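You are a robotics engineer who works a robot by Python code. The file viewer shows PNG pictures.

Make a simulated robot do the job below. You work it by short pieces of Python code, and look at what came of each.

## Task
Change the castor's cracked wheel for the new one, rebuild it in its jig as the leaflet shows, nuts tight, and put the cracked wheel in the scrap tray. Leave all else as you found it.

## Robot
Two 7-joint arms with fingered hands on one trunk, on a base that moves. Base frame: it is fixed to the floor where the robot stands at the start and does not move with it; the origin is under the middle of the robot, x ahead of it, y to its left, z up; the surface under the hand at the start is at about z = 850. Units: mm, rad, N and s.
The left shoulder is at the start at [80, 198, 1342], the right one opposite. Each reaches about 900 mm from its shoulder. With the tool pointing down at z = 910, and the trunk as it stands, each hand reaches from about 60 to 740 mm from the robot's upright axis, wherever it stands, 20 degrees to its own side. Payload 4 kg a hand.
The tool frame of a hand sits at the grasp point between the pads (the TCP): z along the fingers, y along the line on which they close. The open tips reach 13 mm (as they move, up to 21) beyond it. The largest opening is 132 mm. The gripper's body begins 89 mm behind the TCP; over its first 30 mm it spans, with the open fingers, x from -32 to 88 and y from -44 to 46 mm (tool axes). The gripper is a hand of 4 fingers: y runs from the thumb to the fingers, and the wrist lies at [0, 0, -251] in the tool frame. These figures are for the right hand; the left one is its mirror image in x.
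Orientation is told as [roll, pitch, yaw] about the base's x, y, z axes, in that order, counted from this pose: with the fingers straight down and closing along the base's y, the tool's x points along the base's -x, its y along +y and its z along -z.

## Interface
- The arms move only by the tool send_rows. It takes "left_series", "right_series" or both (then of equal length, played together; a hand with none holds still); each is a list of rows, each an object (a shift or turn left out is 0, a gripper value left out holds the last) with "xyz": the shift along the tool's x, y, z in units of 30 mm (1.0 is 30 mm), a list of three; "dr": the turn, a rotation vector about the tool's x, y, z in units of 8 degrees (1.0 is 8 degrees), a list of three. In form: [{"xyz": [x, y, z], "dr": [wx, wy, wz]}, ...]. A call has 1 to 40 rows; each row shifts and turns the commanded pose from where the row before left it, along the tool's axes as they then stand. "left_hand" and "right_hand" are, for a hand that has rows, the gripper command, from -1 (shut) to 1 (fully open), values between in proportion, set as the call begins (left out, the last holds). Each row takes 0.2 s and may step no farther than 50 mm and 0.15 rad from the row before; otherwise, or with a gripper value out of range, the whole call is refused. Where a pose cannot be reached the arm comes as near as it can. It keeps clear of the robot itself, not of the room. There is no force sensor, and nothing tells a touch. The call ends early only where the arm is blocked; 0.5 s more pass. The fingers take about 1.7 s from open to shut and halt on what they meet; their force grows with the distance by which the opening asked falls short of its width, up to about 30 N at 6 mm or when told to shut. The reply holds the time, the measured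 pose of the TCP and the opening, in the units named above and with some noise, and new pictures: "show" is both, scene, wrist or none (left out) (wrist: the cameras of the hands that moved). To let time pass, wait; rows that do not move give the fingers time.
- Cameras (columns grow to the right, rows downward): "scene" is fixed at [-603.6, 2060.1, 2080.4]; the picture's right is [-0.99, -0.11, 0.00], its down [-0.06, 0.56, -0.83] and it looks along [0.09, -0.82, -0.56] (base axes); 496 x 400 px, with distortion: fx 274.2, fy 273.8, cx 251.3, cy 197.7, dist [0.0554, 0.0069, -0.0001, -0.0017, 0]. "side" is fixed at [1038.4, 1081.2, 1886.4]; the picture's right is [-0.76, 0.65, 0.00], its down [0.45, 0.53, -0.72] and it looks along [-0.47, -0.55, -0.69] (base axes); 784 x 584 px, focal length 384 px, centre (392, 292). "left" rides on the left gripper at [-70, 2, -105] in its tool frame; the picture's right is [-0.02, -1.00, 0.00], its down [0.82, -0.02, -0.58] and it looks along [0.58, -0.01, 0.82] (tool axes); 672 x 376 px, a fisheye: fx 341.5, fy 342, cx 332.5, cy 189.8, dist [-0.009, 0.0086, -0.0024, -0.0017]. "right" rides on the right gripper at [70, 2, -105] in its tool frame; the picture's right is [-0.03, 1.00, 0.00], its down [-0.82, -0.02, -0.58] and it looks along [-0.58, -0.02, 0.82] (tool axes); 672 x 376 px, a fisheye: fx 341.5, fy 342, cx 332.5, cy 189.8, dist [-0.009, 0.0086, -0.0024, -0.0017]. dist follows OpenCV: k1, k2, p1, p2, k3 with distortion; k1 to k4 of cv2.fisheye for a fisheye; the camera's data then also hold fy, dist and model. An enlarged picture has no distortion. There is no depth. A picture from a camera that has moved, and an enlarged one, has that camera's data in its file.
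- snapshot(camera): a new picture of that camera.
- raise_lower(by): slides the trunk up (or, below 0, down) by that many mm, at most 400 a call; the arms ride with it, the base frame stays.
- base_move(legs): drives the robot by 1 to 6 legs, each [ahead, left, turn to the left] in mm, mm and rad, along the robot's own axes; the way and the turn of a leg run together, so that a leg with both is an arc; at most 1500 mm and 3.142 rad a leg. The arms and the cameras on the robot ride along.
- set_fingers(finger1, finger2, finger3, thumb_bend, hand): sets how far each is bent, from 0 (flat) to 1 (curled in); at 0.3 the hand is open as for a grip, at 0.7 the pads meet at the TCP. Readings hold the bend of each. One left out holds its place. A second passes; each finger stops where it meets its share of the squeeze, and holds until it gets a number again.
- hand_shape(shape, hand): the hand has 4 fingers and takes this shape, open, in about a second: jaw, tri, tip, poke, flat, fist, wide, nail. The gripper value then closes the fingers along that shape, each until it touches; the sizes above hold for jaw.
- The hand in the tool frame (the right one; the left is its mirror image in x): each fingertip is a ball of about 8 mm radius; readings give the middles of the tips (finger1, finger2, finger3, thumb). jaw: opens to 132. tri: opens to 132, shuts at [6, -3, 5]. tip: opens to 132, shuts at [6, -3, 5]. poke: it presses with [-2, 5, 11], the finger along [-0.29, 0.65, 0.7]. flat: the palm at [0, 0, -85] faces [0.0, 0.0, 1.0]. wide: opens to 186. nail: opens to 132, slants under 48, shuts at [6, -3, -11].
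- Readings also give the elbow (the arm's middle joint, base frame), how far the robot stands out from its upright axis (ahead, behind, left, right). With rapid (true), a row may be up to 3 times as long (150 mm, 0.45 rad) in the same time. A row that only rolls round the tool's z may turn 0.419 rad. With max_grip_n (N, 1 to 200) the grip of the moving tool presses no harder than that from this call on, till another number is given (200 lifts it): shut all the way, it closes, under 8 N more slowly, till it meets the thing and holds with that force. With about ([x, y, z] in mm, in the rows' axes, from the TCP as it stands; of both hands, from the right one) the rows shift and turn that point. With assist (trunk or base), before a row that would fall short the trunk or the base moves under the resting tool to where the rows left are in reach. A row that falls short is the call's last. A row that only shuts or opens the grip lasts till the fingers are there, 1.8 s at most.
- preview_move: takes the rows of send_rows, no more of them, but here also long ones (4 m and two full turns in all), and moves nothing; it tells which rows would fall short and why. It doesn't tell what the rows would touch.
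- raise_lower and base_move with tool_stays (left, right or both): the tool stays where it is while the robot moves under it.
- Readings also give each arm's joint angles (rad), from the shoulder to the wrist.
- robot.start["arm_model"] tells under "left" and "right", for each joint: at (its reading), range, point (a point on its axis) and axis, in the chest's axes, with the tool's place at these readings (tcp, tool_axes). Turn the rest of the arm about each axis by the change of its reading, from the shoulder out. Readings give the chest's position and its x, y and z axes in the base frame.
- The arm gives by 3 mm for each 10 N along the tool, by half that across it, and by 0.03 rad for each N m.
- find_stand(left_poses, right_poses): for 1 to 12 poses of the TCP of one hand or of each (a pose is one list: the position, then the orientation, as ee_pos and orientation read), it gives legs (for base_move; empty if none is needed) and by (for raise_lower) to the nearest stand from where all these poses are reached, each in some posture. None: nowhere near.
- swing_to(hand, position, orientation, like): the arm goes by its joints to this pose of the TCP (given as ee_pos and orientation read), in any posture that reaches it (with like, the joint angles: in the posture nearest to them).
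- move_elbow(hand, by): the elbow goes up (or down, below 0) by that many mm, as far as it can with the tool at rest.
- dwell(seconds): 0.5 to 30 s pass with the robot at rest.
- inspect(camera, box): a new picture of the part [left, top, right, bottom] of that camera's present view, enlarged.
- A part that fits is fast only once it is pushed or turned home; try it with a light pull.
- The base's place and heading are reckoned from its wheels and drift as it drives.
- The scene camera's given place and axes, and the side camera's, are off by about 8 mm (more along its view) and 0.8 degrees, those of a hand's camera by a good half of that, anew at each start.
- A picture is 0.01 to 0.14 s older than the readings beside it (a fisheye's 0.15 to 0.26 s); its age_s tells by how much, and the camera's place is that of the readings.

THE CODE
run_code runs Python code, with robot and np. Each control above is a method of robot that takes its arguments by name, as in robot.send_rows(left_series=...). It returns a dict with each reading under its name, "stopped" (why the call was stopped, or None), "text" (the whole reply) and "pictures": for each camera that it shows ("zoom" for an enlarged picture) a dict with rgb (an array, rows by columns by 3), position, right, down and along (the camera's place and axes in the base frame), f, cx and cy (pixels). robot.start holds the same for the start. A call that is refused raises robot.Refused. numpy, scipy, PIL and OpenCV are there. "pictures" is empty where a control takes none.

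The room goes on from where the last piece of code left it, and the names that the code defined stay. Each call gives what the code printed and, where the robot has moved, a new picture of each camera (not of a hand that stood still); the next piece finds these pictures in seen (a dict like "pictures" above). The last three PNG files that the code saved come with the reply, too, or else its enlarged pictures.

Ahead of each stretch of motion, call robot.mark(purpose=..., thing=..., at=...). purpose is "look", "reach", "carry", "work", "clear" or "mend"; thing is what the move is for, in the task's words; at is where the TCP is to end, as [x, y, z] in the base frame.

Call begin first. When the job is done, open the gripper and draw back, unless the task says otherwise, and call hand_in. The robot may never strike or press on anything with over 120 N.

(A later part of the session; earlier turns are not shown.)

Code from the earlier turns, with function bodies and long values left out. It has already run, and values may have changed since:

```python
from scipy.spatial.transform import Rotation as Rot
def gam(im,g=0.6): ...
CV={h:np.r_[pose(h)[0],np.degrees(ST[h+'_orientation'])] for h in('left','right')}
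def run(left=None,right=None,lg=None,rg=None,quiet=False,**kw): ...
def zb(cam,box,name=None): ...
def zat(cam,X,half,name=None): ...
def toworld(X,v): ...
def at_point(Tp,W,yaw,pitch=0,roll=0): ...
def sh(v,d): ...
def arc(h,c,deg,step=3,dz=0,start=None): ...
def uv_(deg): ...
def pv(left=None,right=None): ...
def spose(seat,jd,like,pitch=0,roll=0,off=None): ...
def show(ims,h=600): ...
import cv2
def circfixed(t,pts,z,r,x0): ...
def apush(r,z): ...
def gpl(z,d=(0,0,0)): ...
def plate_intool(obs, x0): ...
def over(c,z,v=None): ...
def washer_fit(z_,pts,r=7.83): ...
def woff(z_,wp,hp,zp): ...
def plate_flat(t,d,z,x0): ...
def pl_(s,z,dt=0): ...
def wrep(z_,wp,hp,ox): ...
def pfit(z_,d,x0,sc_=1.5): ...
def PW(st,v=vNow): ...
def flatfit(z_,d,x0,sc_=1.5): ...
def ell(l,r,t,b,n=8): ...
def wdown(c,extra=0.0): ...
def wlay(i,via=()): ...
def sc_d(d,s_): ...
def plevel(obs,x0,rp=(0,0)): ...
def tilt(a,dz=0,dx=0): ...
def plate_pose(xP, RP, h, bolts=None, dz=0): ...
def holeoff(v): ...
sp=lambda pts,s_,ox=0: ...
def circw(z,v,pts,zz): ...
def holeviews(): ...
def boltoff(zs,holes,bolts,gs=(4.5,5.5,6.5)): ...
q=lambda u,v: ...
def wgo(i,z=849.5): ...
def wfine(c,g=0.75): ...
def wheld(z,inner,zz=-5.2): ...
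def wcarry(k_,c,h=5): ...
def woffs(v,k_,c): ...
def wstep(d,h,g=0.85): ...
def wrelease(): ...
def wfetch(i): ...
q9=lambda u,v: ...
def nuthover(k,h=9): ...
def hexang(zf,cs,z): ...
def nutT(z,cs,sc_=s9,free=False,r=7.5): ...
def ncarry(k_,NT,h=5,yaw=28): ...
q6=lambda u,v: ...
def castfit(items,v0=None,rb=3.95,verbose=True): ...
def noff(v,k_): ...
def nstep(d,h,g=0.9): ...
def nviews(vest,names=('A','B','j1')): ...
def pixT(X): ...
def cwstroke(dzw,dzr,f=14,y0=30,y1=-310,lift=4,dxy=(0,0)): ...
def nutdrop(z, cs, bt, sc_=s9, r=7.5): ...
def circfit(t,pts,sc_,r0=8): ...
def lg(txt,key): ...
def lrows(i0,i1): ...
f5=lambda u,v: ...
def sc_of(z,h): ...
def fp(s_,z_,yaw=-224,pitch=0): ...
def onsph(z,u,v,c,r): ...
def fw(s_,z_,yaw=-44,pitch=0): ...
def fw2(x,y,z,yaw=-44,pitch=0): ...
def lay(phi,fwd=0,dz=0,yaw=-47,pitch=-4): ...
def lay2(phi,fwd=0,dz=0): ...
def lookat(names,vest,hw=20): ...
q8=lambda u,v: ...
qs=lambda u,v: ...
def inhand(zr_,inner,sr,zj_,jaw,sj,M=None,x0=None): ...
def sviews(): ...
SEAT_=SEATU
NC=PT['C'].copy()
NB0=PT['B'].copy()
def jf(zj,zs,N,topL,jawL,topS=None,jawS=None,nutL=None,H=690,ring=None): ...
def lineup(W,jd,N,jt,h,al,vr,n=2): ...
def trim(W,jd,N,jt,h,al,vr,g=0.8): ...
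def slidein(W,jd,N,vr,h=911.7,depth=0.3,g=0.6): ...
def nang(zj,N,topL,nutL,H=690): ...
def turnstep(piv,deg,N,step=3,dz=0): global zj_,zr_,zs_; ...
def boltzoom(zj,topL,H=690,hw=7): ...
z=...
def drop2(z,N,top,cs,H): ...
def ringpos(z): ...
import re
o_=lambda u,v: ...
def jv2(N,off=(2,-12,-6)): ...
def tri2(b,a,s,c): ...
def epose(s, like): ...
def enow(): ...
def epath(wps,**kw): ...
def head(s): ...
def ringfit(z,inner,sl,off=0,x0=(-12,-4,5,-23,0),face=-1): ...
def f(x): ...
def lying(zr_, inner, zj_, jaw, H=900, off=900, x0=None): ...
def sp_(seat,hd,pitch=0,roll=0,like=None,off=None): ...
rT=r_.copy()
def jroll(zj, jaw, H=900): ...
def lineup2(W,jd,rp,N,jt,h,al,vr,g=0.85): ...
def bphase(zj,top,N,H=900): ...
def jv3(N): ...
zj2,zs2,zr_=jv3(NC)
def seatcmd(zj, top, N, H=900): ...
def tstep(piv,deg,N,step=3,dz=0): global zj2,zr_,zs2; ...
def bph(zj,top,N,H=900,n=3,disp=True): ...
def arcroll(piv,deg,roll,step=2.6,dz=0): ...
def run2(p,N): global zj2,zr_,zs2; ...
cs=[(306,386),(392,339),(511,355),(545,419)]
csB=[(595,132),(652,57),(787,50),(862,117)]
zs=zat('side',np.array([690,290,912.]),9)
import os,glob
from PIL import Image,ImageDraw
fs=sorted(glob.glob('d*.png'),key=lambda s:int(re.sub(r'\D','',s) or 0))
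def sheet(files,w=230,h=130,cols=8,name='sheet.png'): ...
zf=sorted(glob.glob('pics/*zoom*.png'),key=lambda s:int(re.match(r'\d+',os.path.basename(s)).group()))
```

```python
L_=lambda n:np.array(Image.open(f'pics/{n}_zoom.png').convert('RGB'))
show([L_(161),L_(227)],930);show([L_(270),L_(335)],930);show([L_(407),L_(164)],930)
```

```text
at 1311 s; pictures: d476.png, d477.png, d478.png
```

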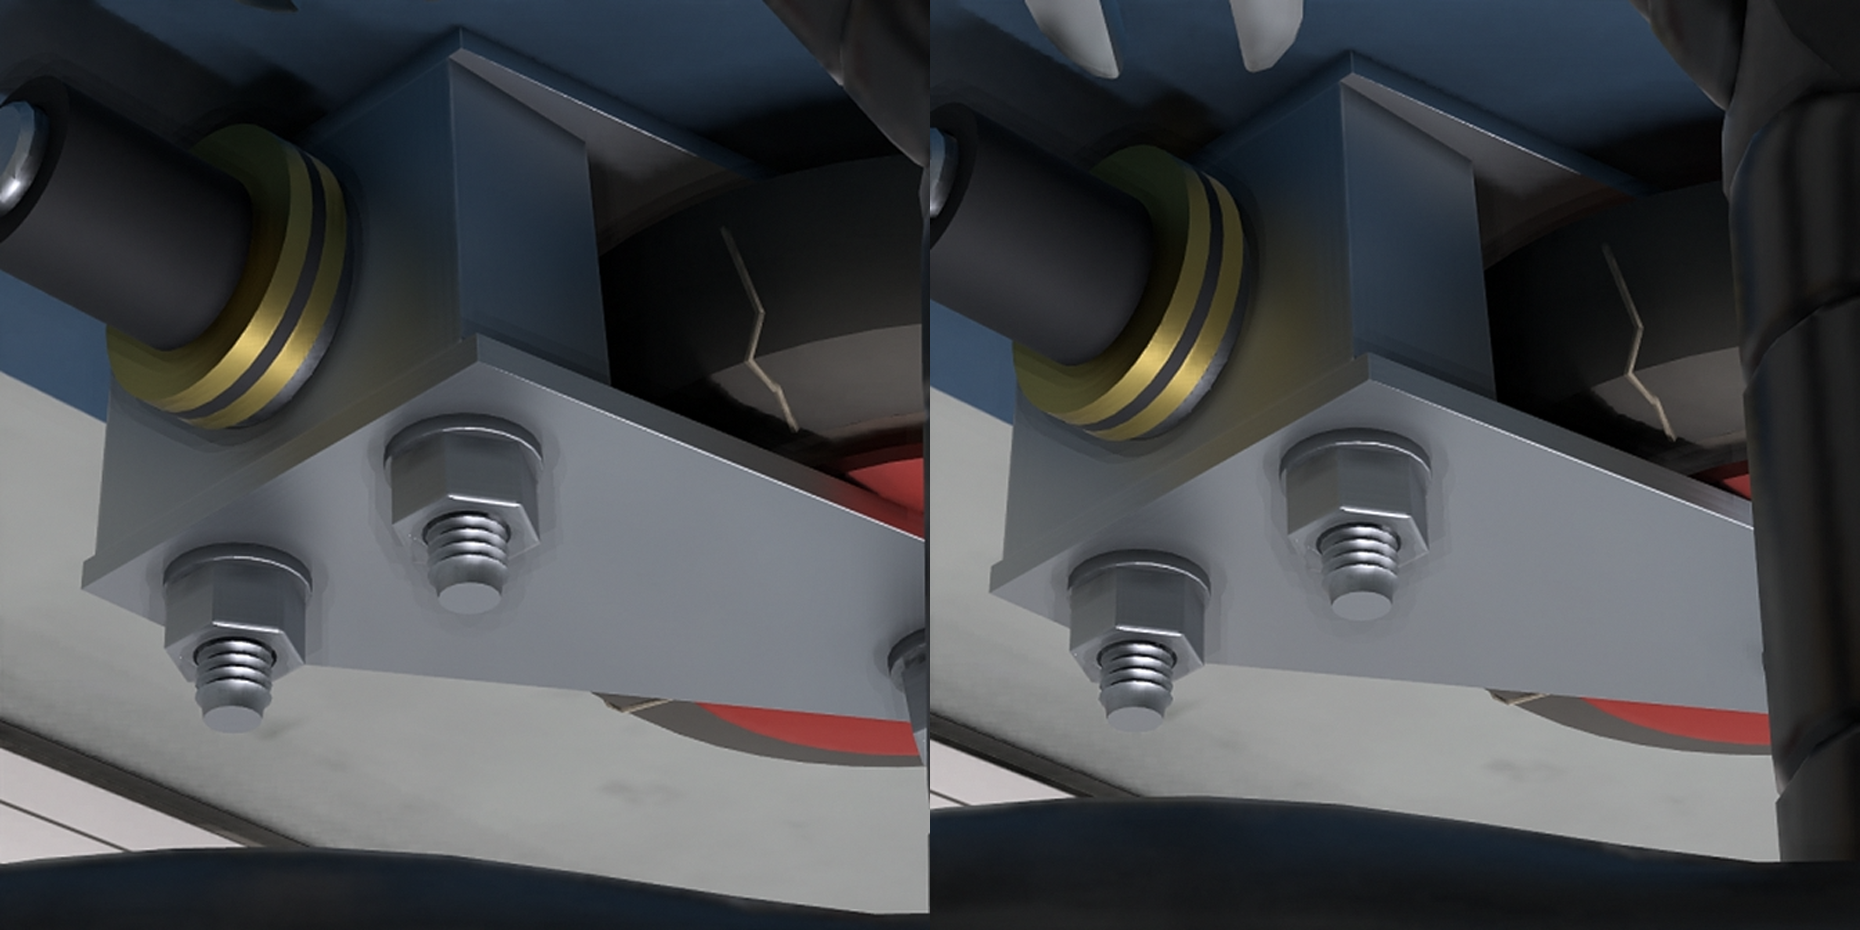

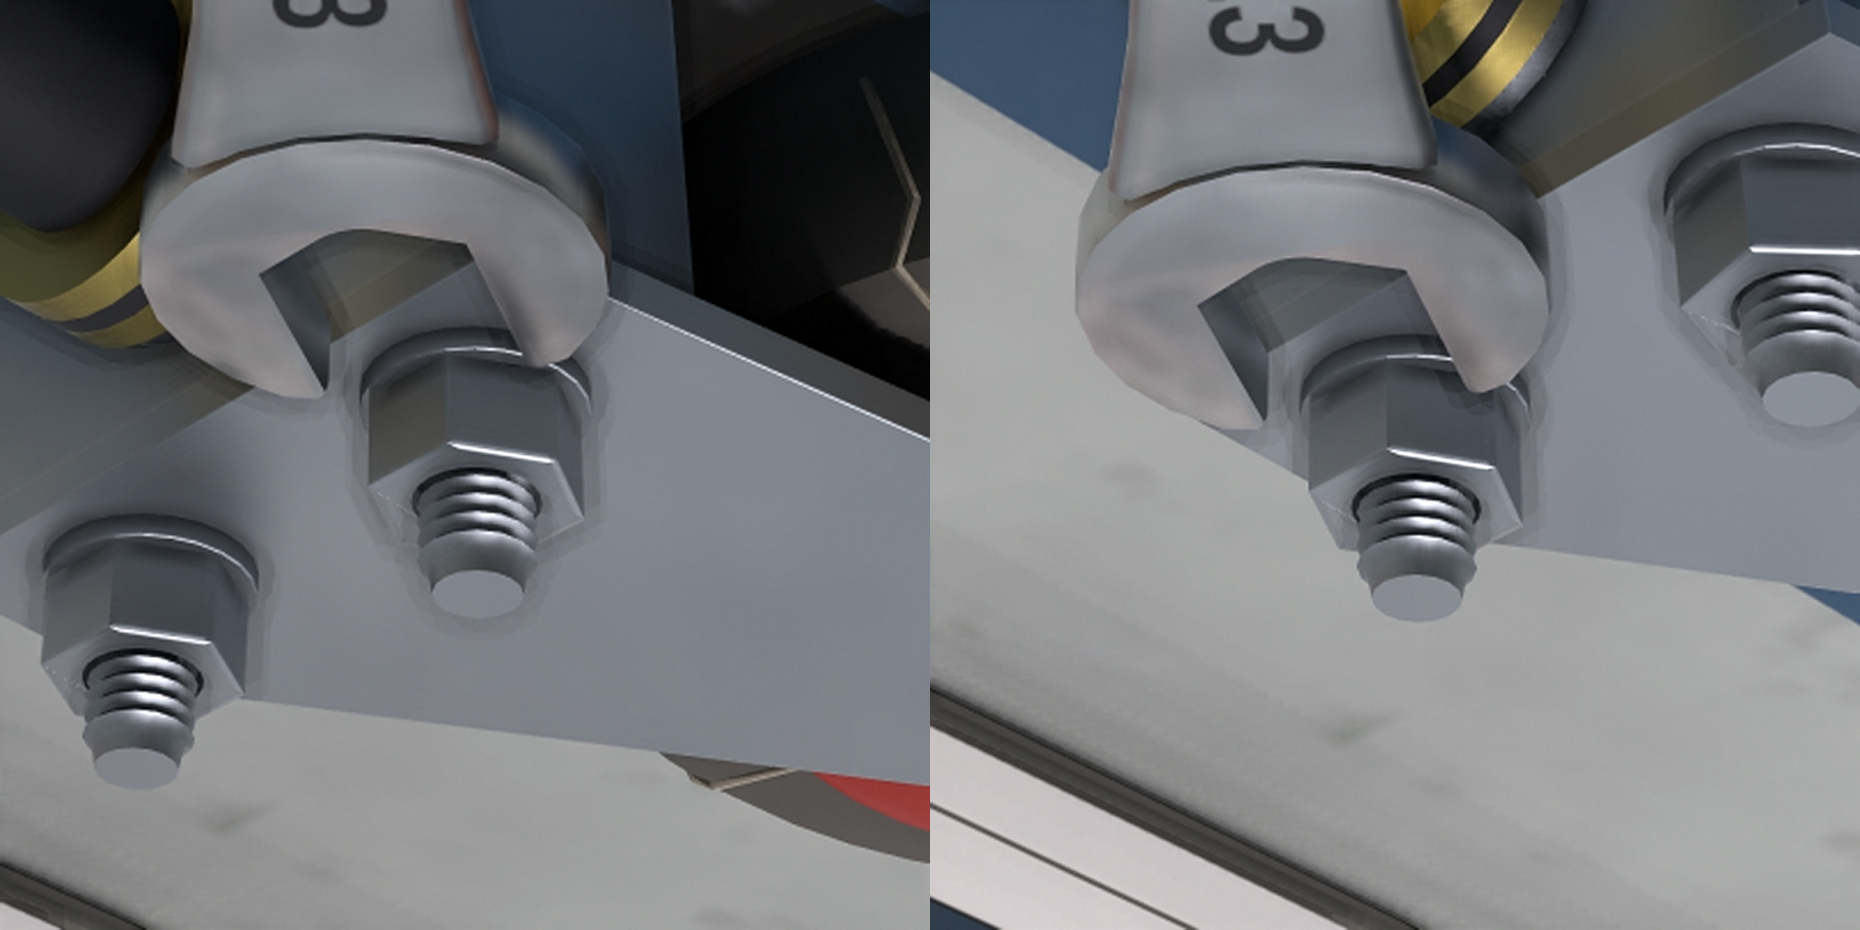

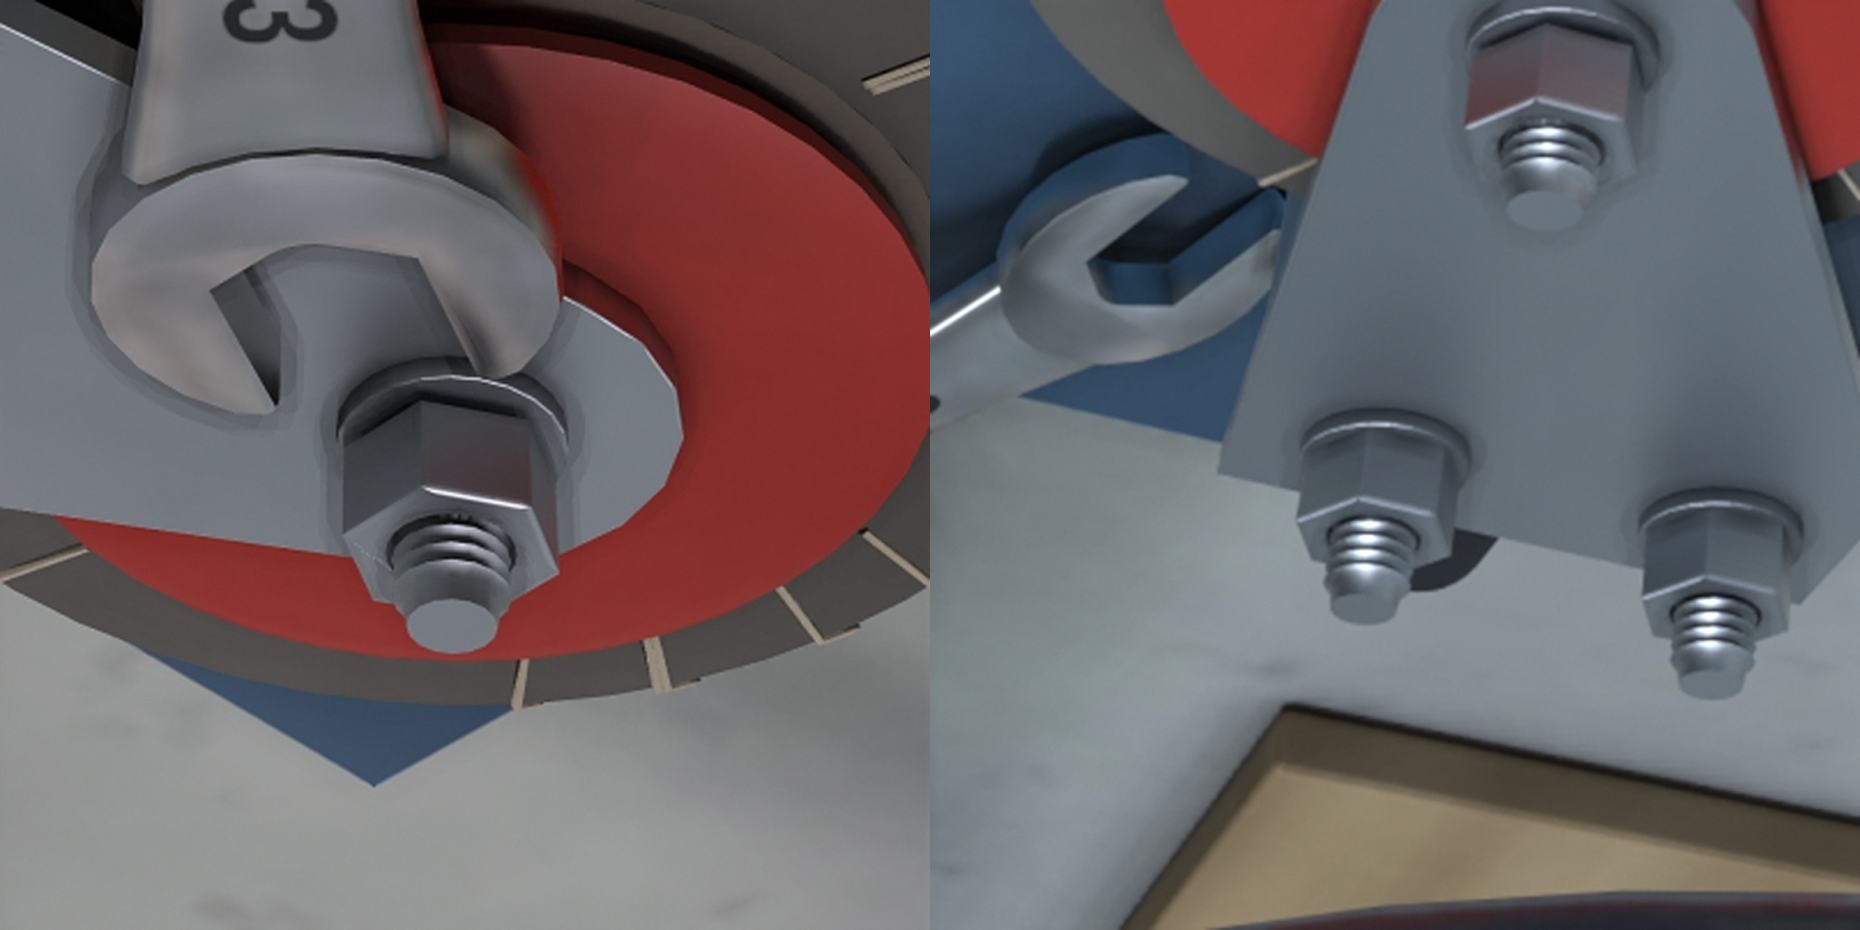

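```python
import json
im=Image.open('pics/335_zoom.png');print({k_:str(v)[:400] for k_,v in im.info.items()})
def oldpic(n):
    im=Image.open(f'pics/{n}_zoom.png');d=json.loads([v for v in im.info.values() if isinstance(v,str) and 'position' in v][0])
    z={k_:(np.array(v,float) if isinstance(v,list) else v) for k_,v in d.items()};z['rgb']=np.array(im.convert('RGB'));return z
z=oldpic(335);print({k_:v for k_,v in z.items() if k_!='rgb'});print({k_:v for k_,v in zj2.items() if k_!='rgb'})
```

```text
{}
Traceback (most recent call last):
  File "code784", line 6, in <module>
    z=oldpic(335);print({k_:v for k_,v in z.items() if k_!='rgb'});print({k_:v for k_,v in zj2.items() if k_!='rgb'})
  File "code784", line 4, in oldpic
    im=Image.open(f'pics/{n}_zoom.png');d=json.loads([v for v in im.info.values() if isinstance(v,str) and 'position' in v][0])
                                                     ~~~~~~~~~~~~~~~~~~~~~~~~~~~~~~~~~~~~~~~~~~~~~~~~~~~~~~~~~~~~~~~~~~~~~~^^^
IndexError: list index out of range
at 1311 s; pictures: none, as the robot has not moved
```

```python
def crop(img,cx,cy,hw=125,H=620): 
    a=img[int(cy-hw):int(cy+hw),int(cx-hw):int(cx+hw)];return cv2.resize(a,(H,H),interpolation=cv2.INTER_CUBIC)
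k_=672/930
show([gam(crop(L_(335),(1417-930)*k_,485*k_),0.8),gam(crop(L_(270),477*k_,475*k_),0.8),gam(crop(L_(407),452*k_,510*k_),0.8)],620)
show([gam(crop(zj2['rgb'],426*672/900,400*672/900),0.8),gam(crop(zj2['rgb'],729*672/900,125+1),0.8)],620)
```

```text
at 1311 s; pictures: d479.png, d480.png
```

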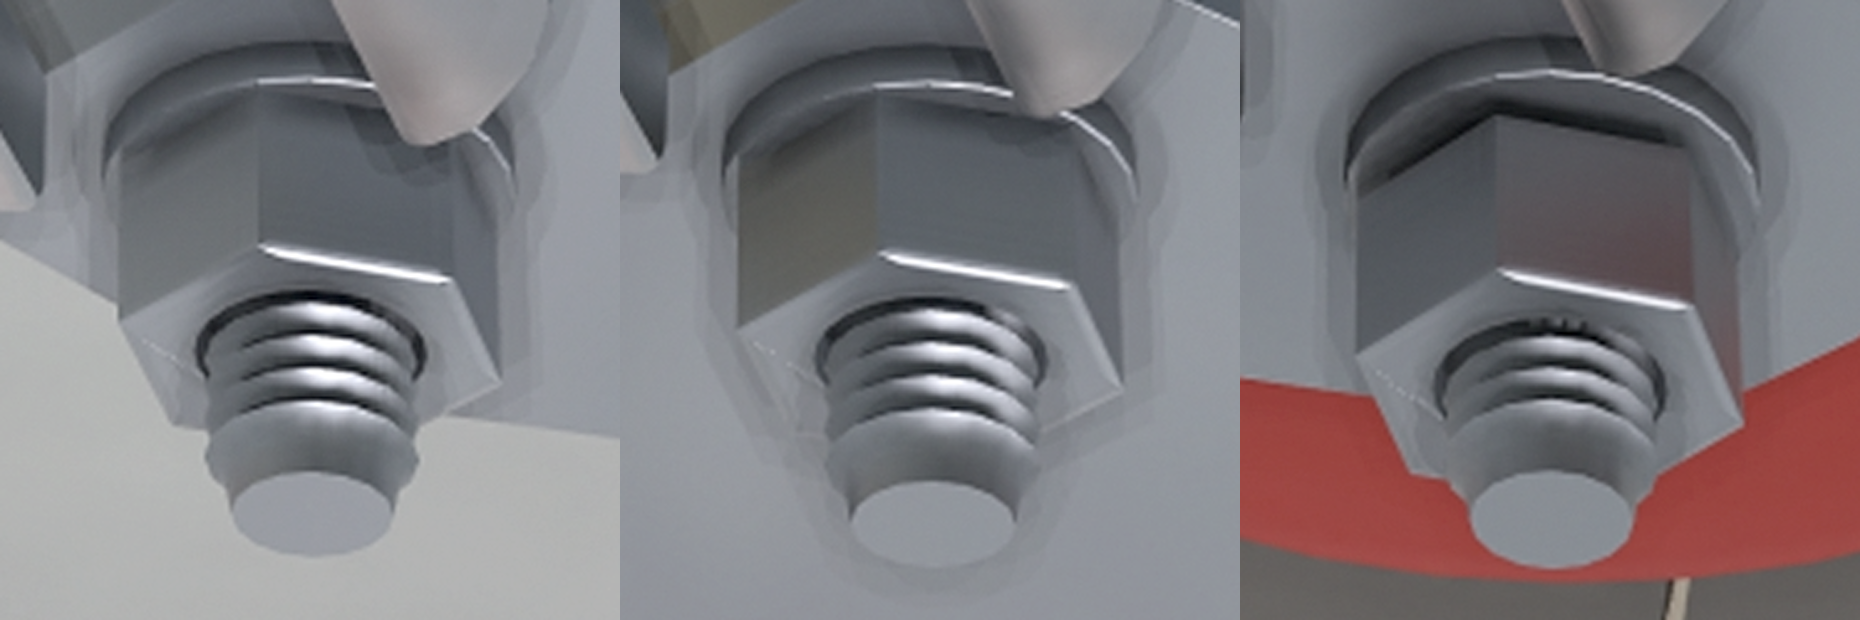

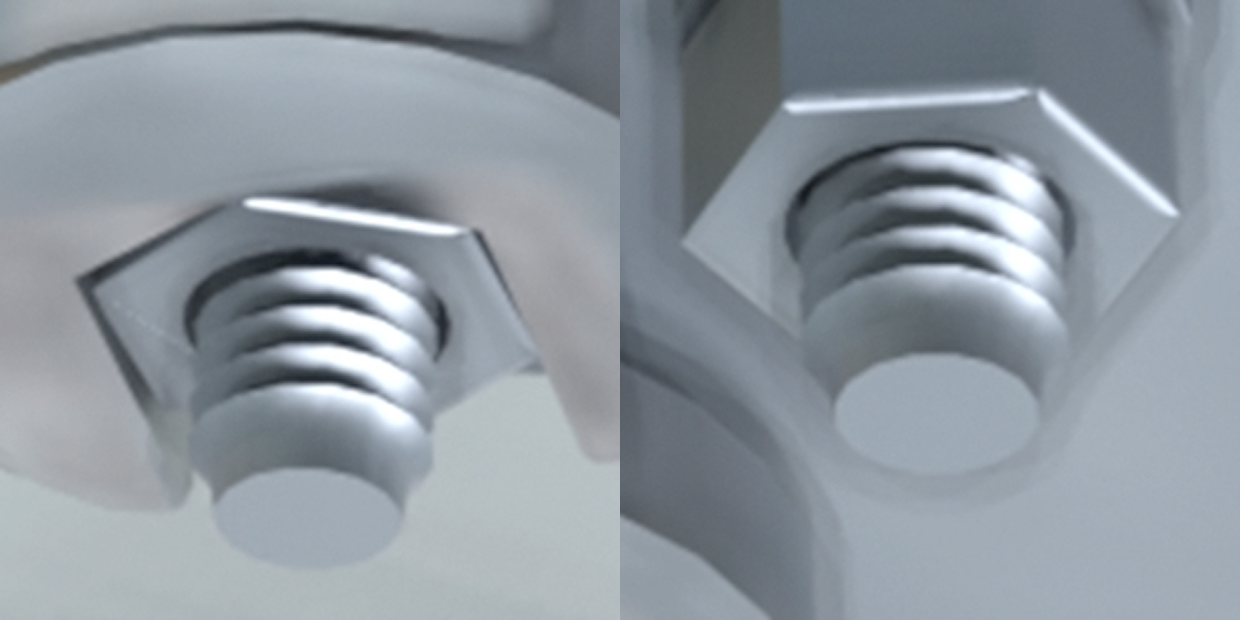

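```python
x_=jroll(zj2,{'tipA':(350,505),'tipB':(580,478),'cA':(302,383),'cB':(518,355)})
RT=Rot.from_euler('xyz',[180+x_[0],x_[1],0.3],degrees=True).as_matrix();S_=rT+RT@SEAT_
c=CV['left'].copy();pv_=seatcmd(zj2,(424,511),NC);off=NC-pv_;print(off.round(1))
p0=arc('left',pv_,4.2,2.1,dz=0.6)
p1=[sh(p0[-1],-d*uv_(45.3)+l*uv_(-45)+[0,0,z_]) for d,l,z_ in ((3,0,0.3),(8,0,0.7),(14,0.6,1.2),(20,2,2))]
DL=np.array([1,-0.5,1.]);pre=spose(np.r_[(NB0-24*uv_(124.6))[:2],914.0],124.6,p1[-1]);print(pre.round(1))
s1=toworld(S_,p1[-1])+DL;sE=toworld(S_,pre)+DL;print(s1.round(1),sE.round(1))
p2=[]
for f_ in np.array([0.05,0.14,0.23,0.32,0.41,0.5,0.59,0.68,0.77,0.86,0.94,1.0]):
    o=p1[-1][3:]+(pre[3:]-p1[-1][3:])*f_;s_=s1+(sE-s1)*f_+np.array([0.5,-5,1])*np.sin(np.pi*min(1,f_)**0.7);p2.append(at_point(S_,s_-DL,o[2],o[1],o[0]))
p=p0+p1+p2
if pv(left=p):
    robot.mark(purpose='carry',thing='spanner from nut C to nut B',at=[float(a) for a in p[-1][:3]])
    r=run(left=p+[p[-1]]*2);print([l for l in r['text'].split('\n') if 'reach' in l])
    zj2,zs2=jv2(NB0);zr=zb('left',[285,90,365,170]);show([gam(zr['rgb'],0.6)],450)
```

```text
in hand roll,pitch,yaw [-0.73  1.71  0.25  0.31] res 2.3
bolt top in tool [132.   -3.4  -9. ] model [131.6  -2.9  -8.2]
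[0.5 0.  0.3]
[734.2 128.6 917.4  -0.7  -1.7 -69.7]
[694.5 252.3 914.2] [686.5 250.7 914. ]
every row is in reach
1315.0 l cmd [734.2 128.6 917.4  -0.7  -1.7 -69.7] err [-0.55 -0.61 -0.84  0.17  0.33 -0.57] camerr [ 2.25  0.39 -2.08  0.13  0.22 -0.44] w 15.7 q [-0.126, -0.23, 1.581, 0.543, 0.949, -2.417, 1.408] chestz 1271.5
[]
[[-17.4, 14.2, 6.7], [18.3, 10.2, 5.3], [18.3, -12.9, 6.0], [-17.8, -17.0, 5.1]]
at 1315 s; pictures: scene, left, side, d481.png, d482.png, d483.png
```

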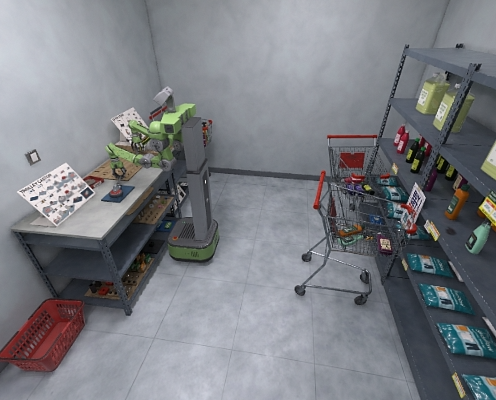

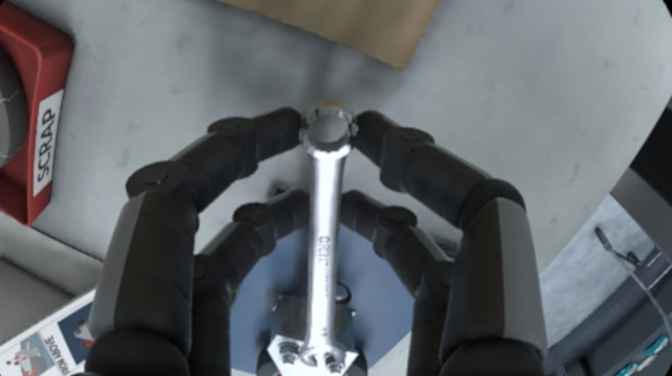

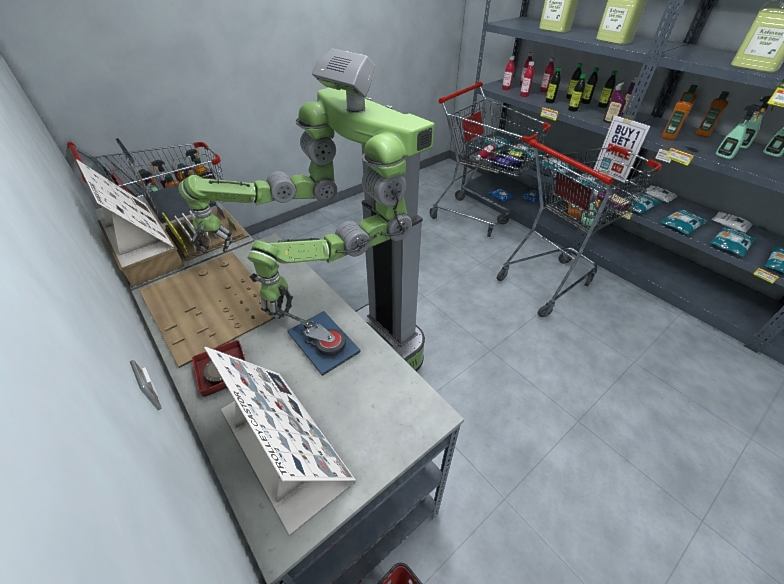

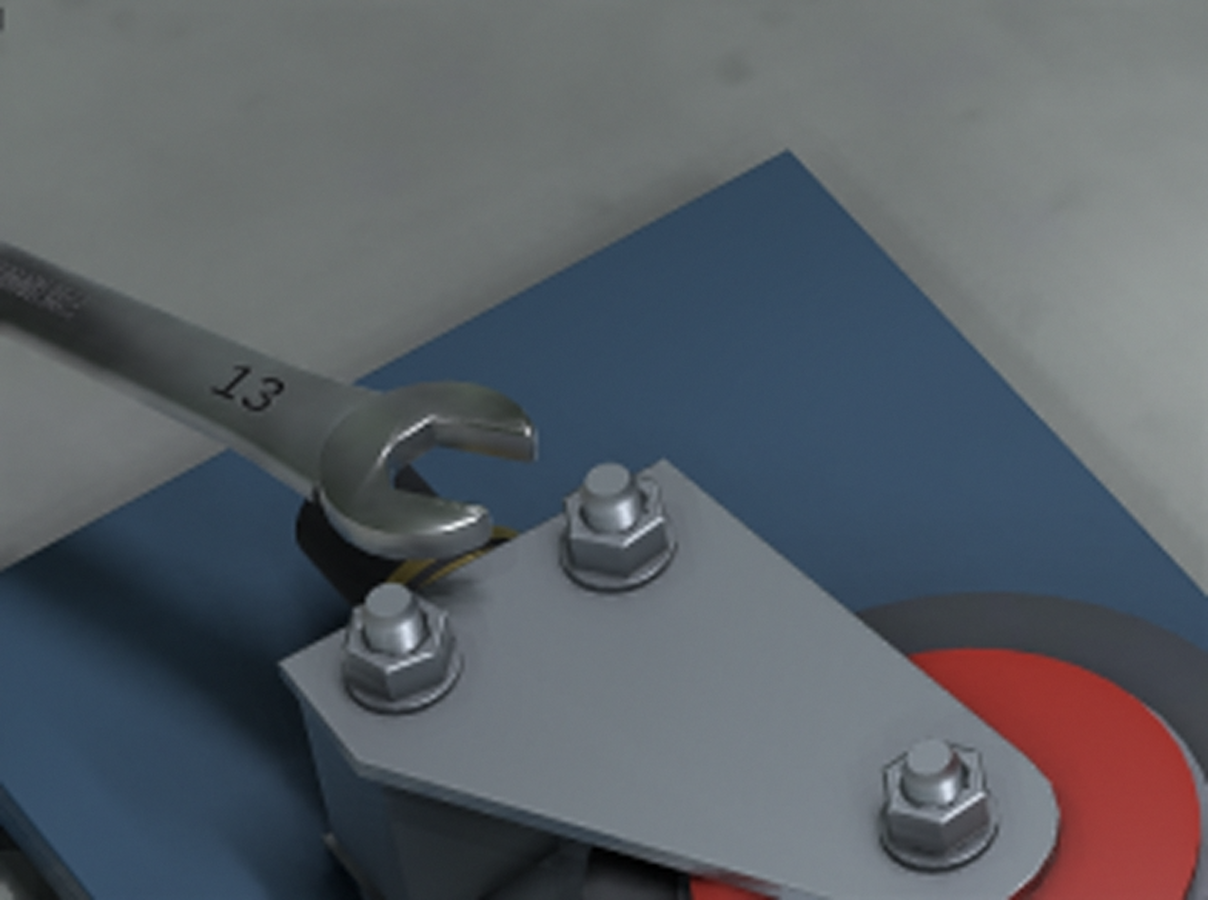

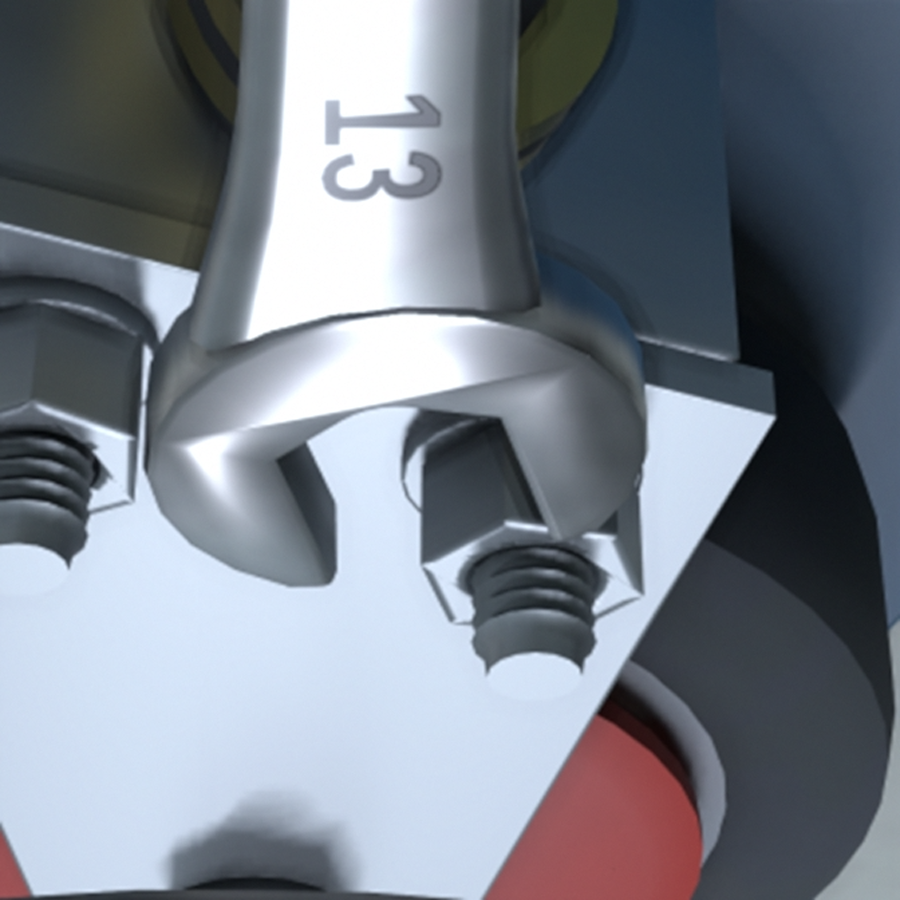

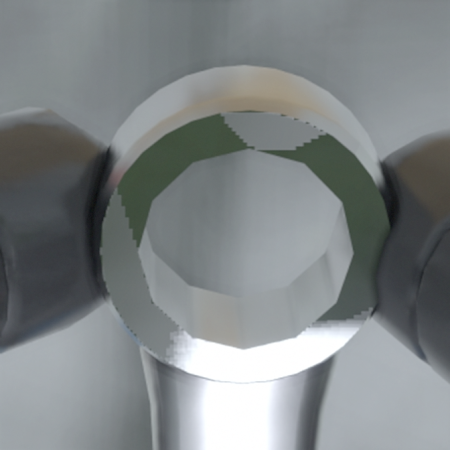

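```python
JLc={'tipA':(325,583),'tipB':(555,538),'cA':(276,460),'cB':(498,418)}
x_=jroll(zj2,JLc)
W,jd_,vr=jf(zj2,zs2,NB0,(534,677),JLc,o_(606,482),{'tipA':o_(484,508),'tipB':o_(530,423),'cA':o_(391,484),'cB':o_(432,418)},[(422,567),(508,523),(641,595)],H=900)
zC=zb('left',[262,330,318,376]);show([zC['rgb']],900)
```

```text
in hand roll,pitch,yaw [-5.04  3.37  0.84  0.41] res 3.0
  anchor side [-0.3  0.2 -0.1]
hand d [ 1.  -0.1 -1.4] spanner rpy [ -3.7  -1.9 109.2] res 6.2
seat [688.7 251.8 916.8] jd 123.8 along -24.3 lat -2.8
nut (np.float64(914.58), np.float64(4.5), np.float64(1.8))
at 1315 s; pictures: d484.png
```

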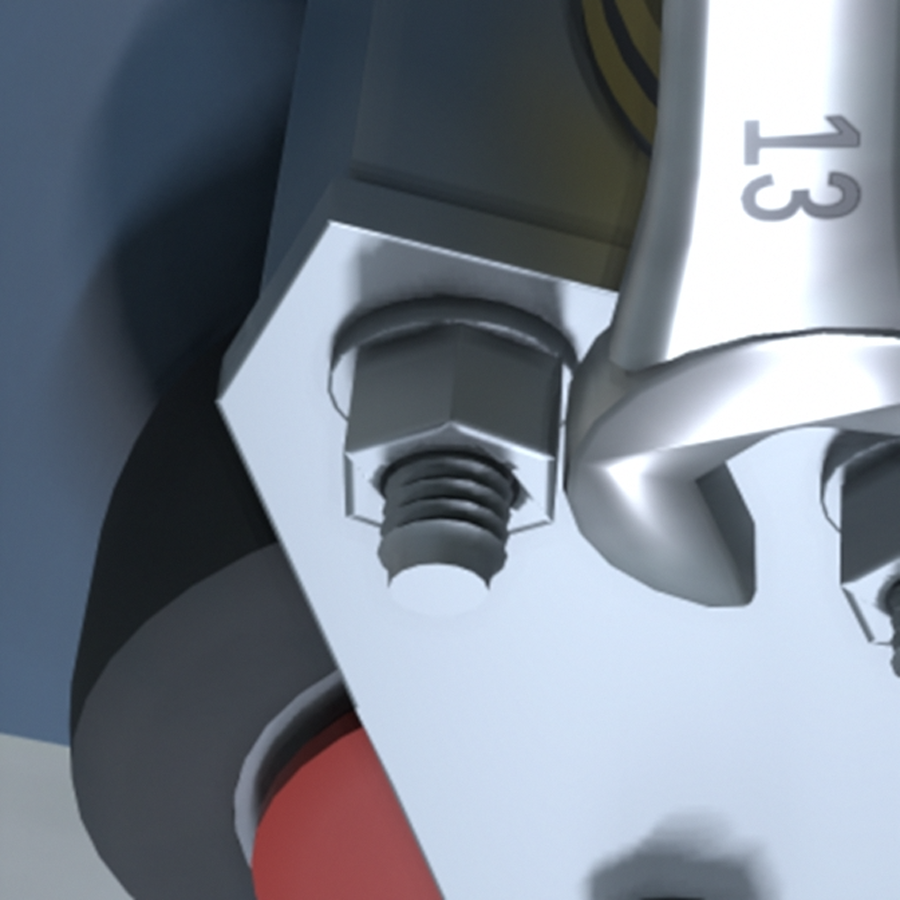

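```python
nang(zC,NC,(439,589),[(345,454),(449,423),(557,459),(553,521),(346,516)],H=900)
p=lineup2(W,jd_,(-4.2,-1.7),NB0,124.6,912.2,-18.5,vr);print(np.round(p,1))
robot.mark(purpose='work',thing='spanner onto nut B',at=[float(a) for a in p[-1][:3]])
run(left=p+[p[-1]]*2);zj2,zs2=jv2(NB0)
```

```text
nut z, angle, res 914.2 47.2 1.9
[[733.3 130.  916.7  -2.9  -2.5 -69.1]
 [731.2 133.  916.5  -5.   -3.3 -68.6]]
1315.9 l cmd [731.2 133.  916.5  -5.   -3.3 -68.6] err [ 0.3  -0.93 -0.37  0.11  0.1  -0.2 ] camerr [ 0.96 -0.62 -0.61  0.16 -0.02 -0.23] w 15.7 q [-0.082, -0.182, 1.583, 0.473, 1.065, -2.485, 1.456] chestz 1268.1
[[-17.4, 14.2, 6.7], [18.3, 10.2, 5.3], [18.3, -12.9, 6.0], [-17.8, -17.0, 5.1]]
at 1316 s; pictures: scene, left, side, d485.png, d486.png
```

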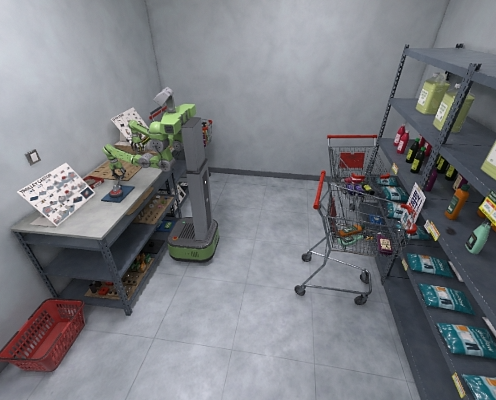

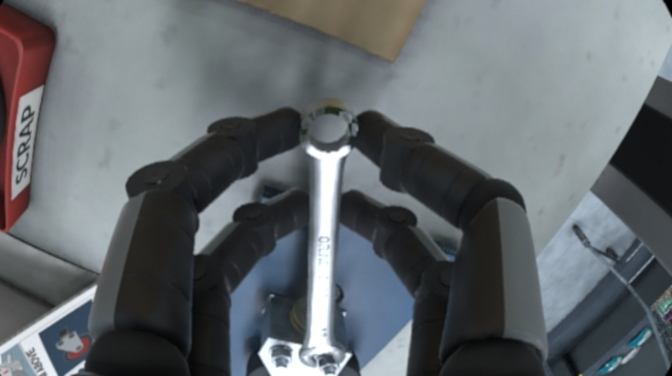

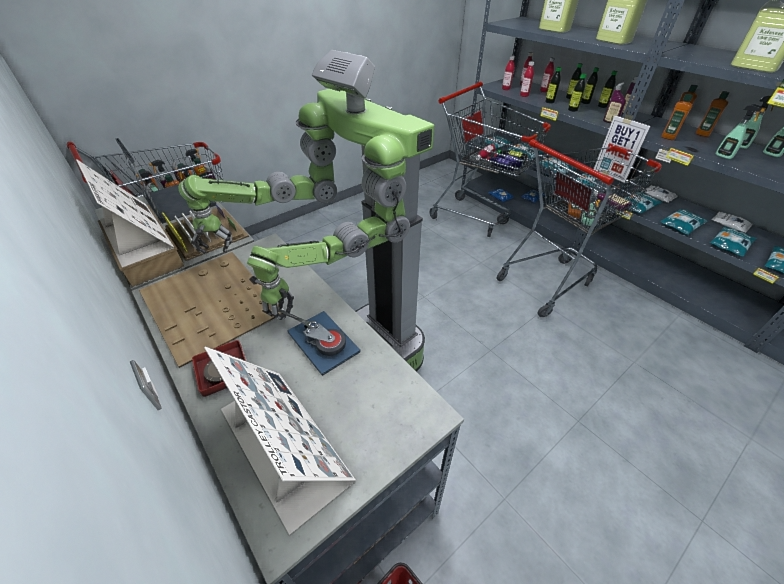

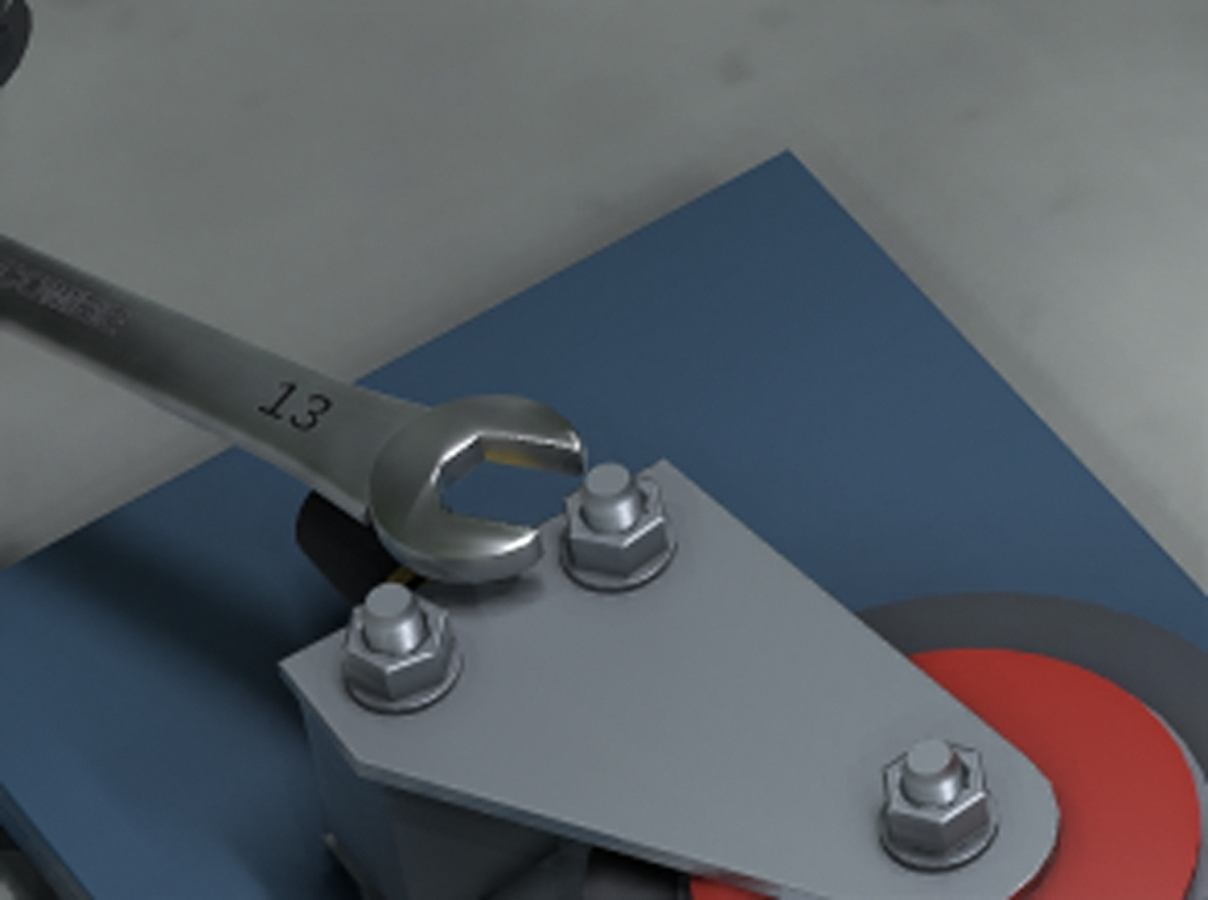

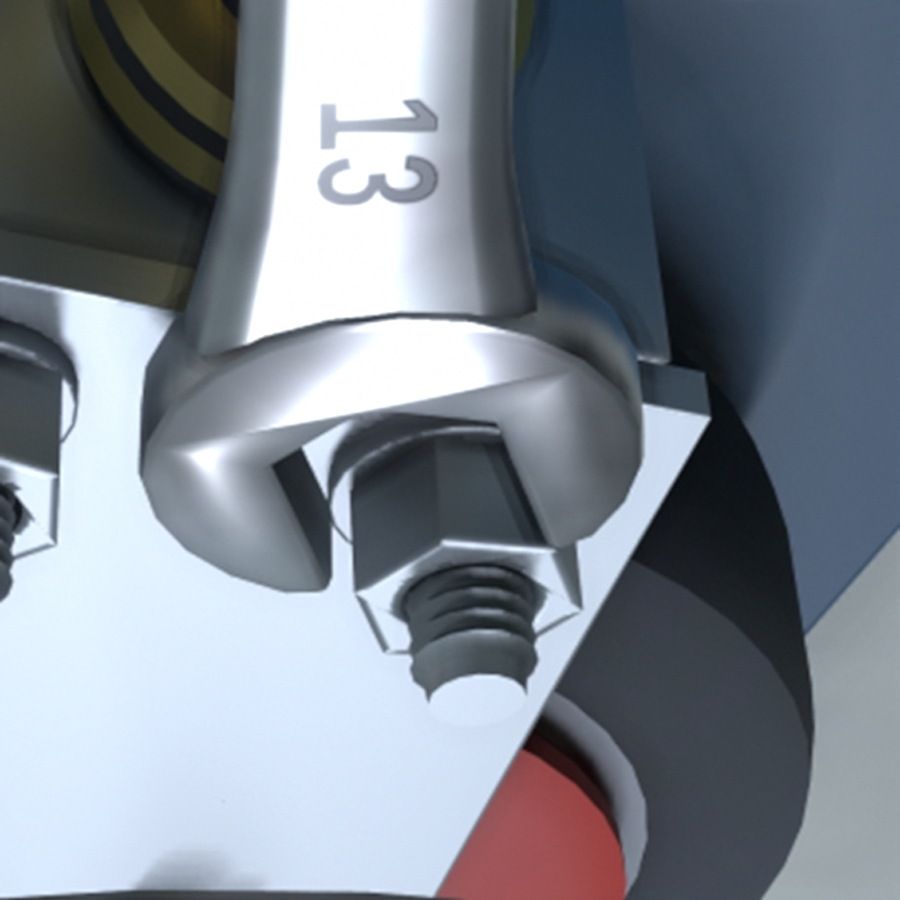

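```python
JLc={'tipA':(320,589),'tipB':(553,544),'cA':(271,466),'cB':(494,423)}
x_=jroll(zj2,JLc);RT=Rot.from_euler('xyz',[180+x_[0],x_[1],x_[2]],degrees=True).as_matrix()
W,jd_,vr=jf(zj2,zs2,NB0,(477,700),JLc,o_(606,482),{'tipA':o_(535,530),'tipB':o_(577,436),'cA':o_(440,510),'cB':o_(481,437)},[(354,592),(442,542),(556,549),(582,608)],H=900)
lat=(W-NB0)@uv_(jd_+90)
if abs(lat)<1.5 and abs(jd_-124.6)<1.5:
    p=slidein(W,jd_,NB0,vr,h=912.0,depth=0.3,g=0.6)
    robot.mark(purpose='work',thing='spanner onto nut B',at=[float(a) for a in p[-1][:3]])
    run2(p,NB0)
```

```text
in hand roll,pitch,yaw [-5.1   3.51  0.92  0.37] res 2.5
  anchor side [-0.3  0.2 -0.1]
hand d [ 1.1  0.3 -0.1] spanner rpy [  0.1  -0.1 110.1] res 6.8
seat [683.3 256.  913.1] jd 124.7 along -17.8 lat -0.4
nut (np.float64(914.49), np.float64(6.1), np.float64(1.6))
1317.6 l cmd [720.7 147.8 915.8  -5.   -3.3 -68.6] err [-0.08 -1.8   0.52  0.23  0.1  -0.2 ] camerr [ 2.93  0.3  -0.17  0.29  0.14 -0.26] w 15.7 q [-0.052, -0.25, 1.63, 0.499, 1.072, -2.498, 1.435] chestz 1268.1
[[-17.4, 14.2, 6.7], [18.3, 10.2, 5.3], [18.3, -12.9, 6.0], [-17.8, -17.0, 5.1]]
at 1318 s; pictures: scene, left, side, d487.png, d488.png
```

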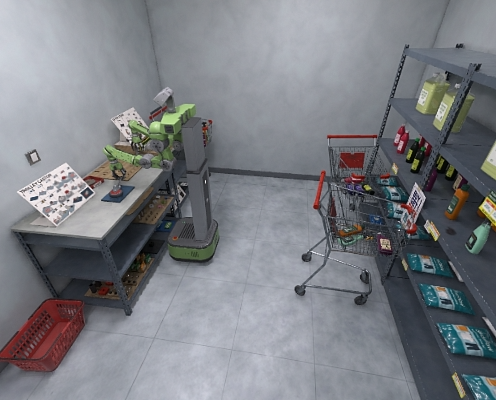

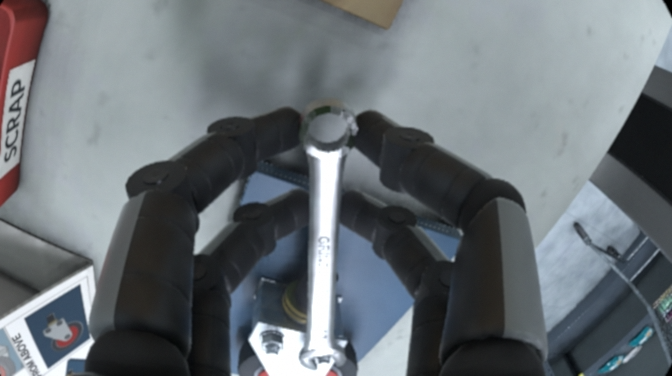

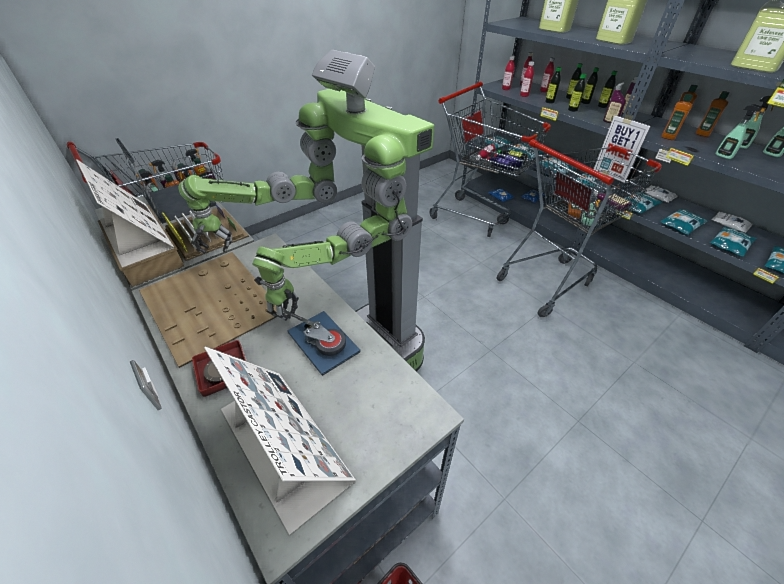

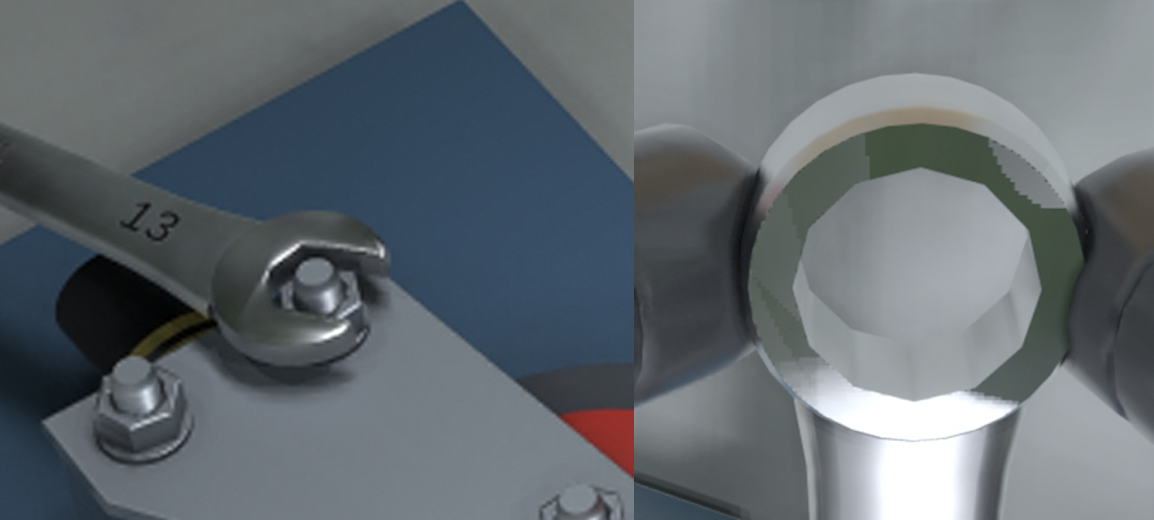

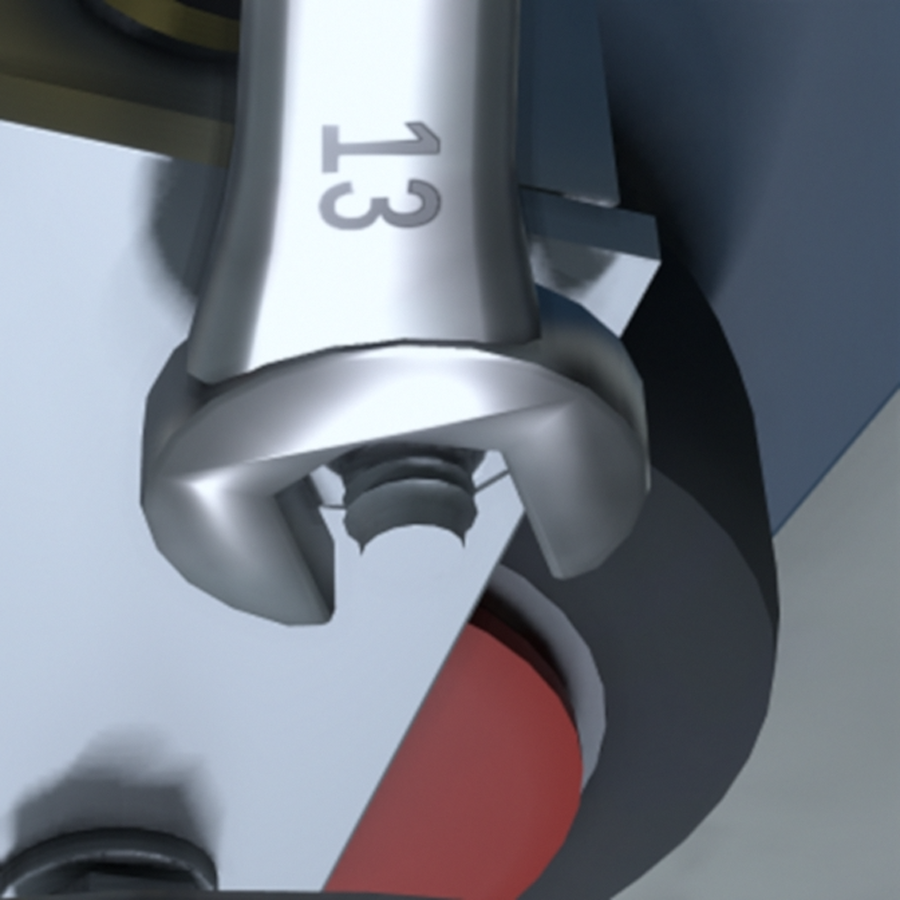

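```python
zf_=zb('left',[280,170,370,240]);show([gam(zr_['rgb'],0.6),gam(zf_['rgb'],0.6)],900)
k_=900/520
inner=[((u-634)*k_,v*k_) for u,v in [(857,181),(921,167),(984,184),(1030,229),(1042,289),(1022,347),(976,387),(914,401),(854,384),(810,341),(792,281),(810,222)]]
r_,R_=inhand(zr_,inner,900/672,zj2,{'tipA':(322,622),'tipB':(560,577),'cA':(273,497),'cB':(498,452)},900/672,x0=[-18,0,3,-5,2,0])
```

```text
ring mid [-20.05  -2.15   3.07] roll,pitch,yaw [-2.3   3.63  0.85] seat [130.86  -1.9   -6.43] handle@front [16.9 -1.6  0.7] res 2.2
at 1318 s; pictures: d489.png
```

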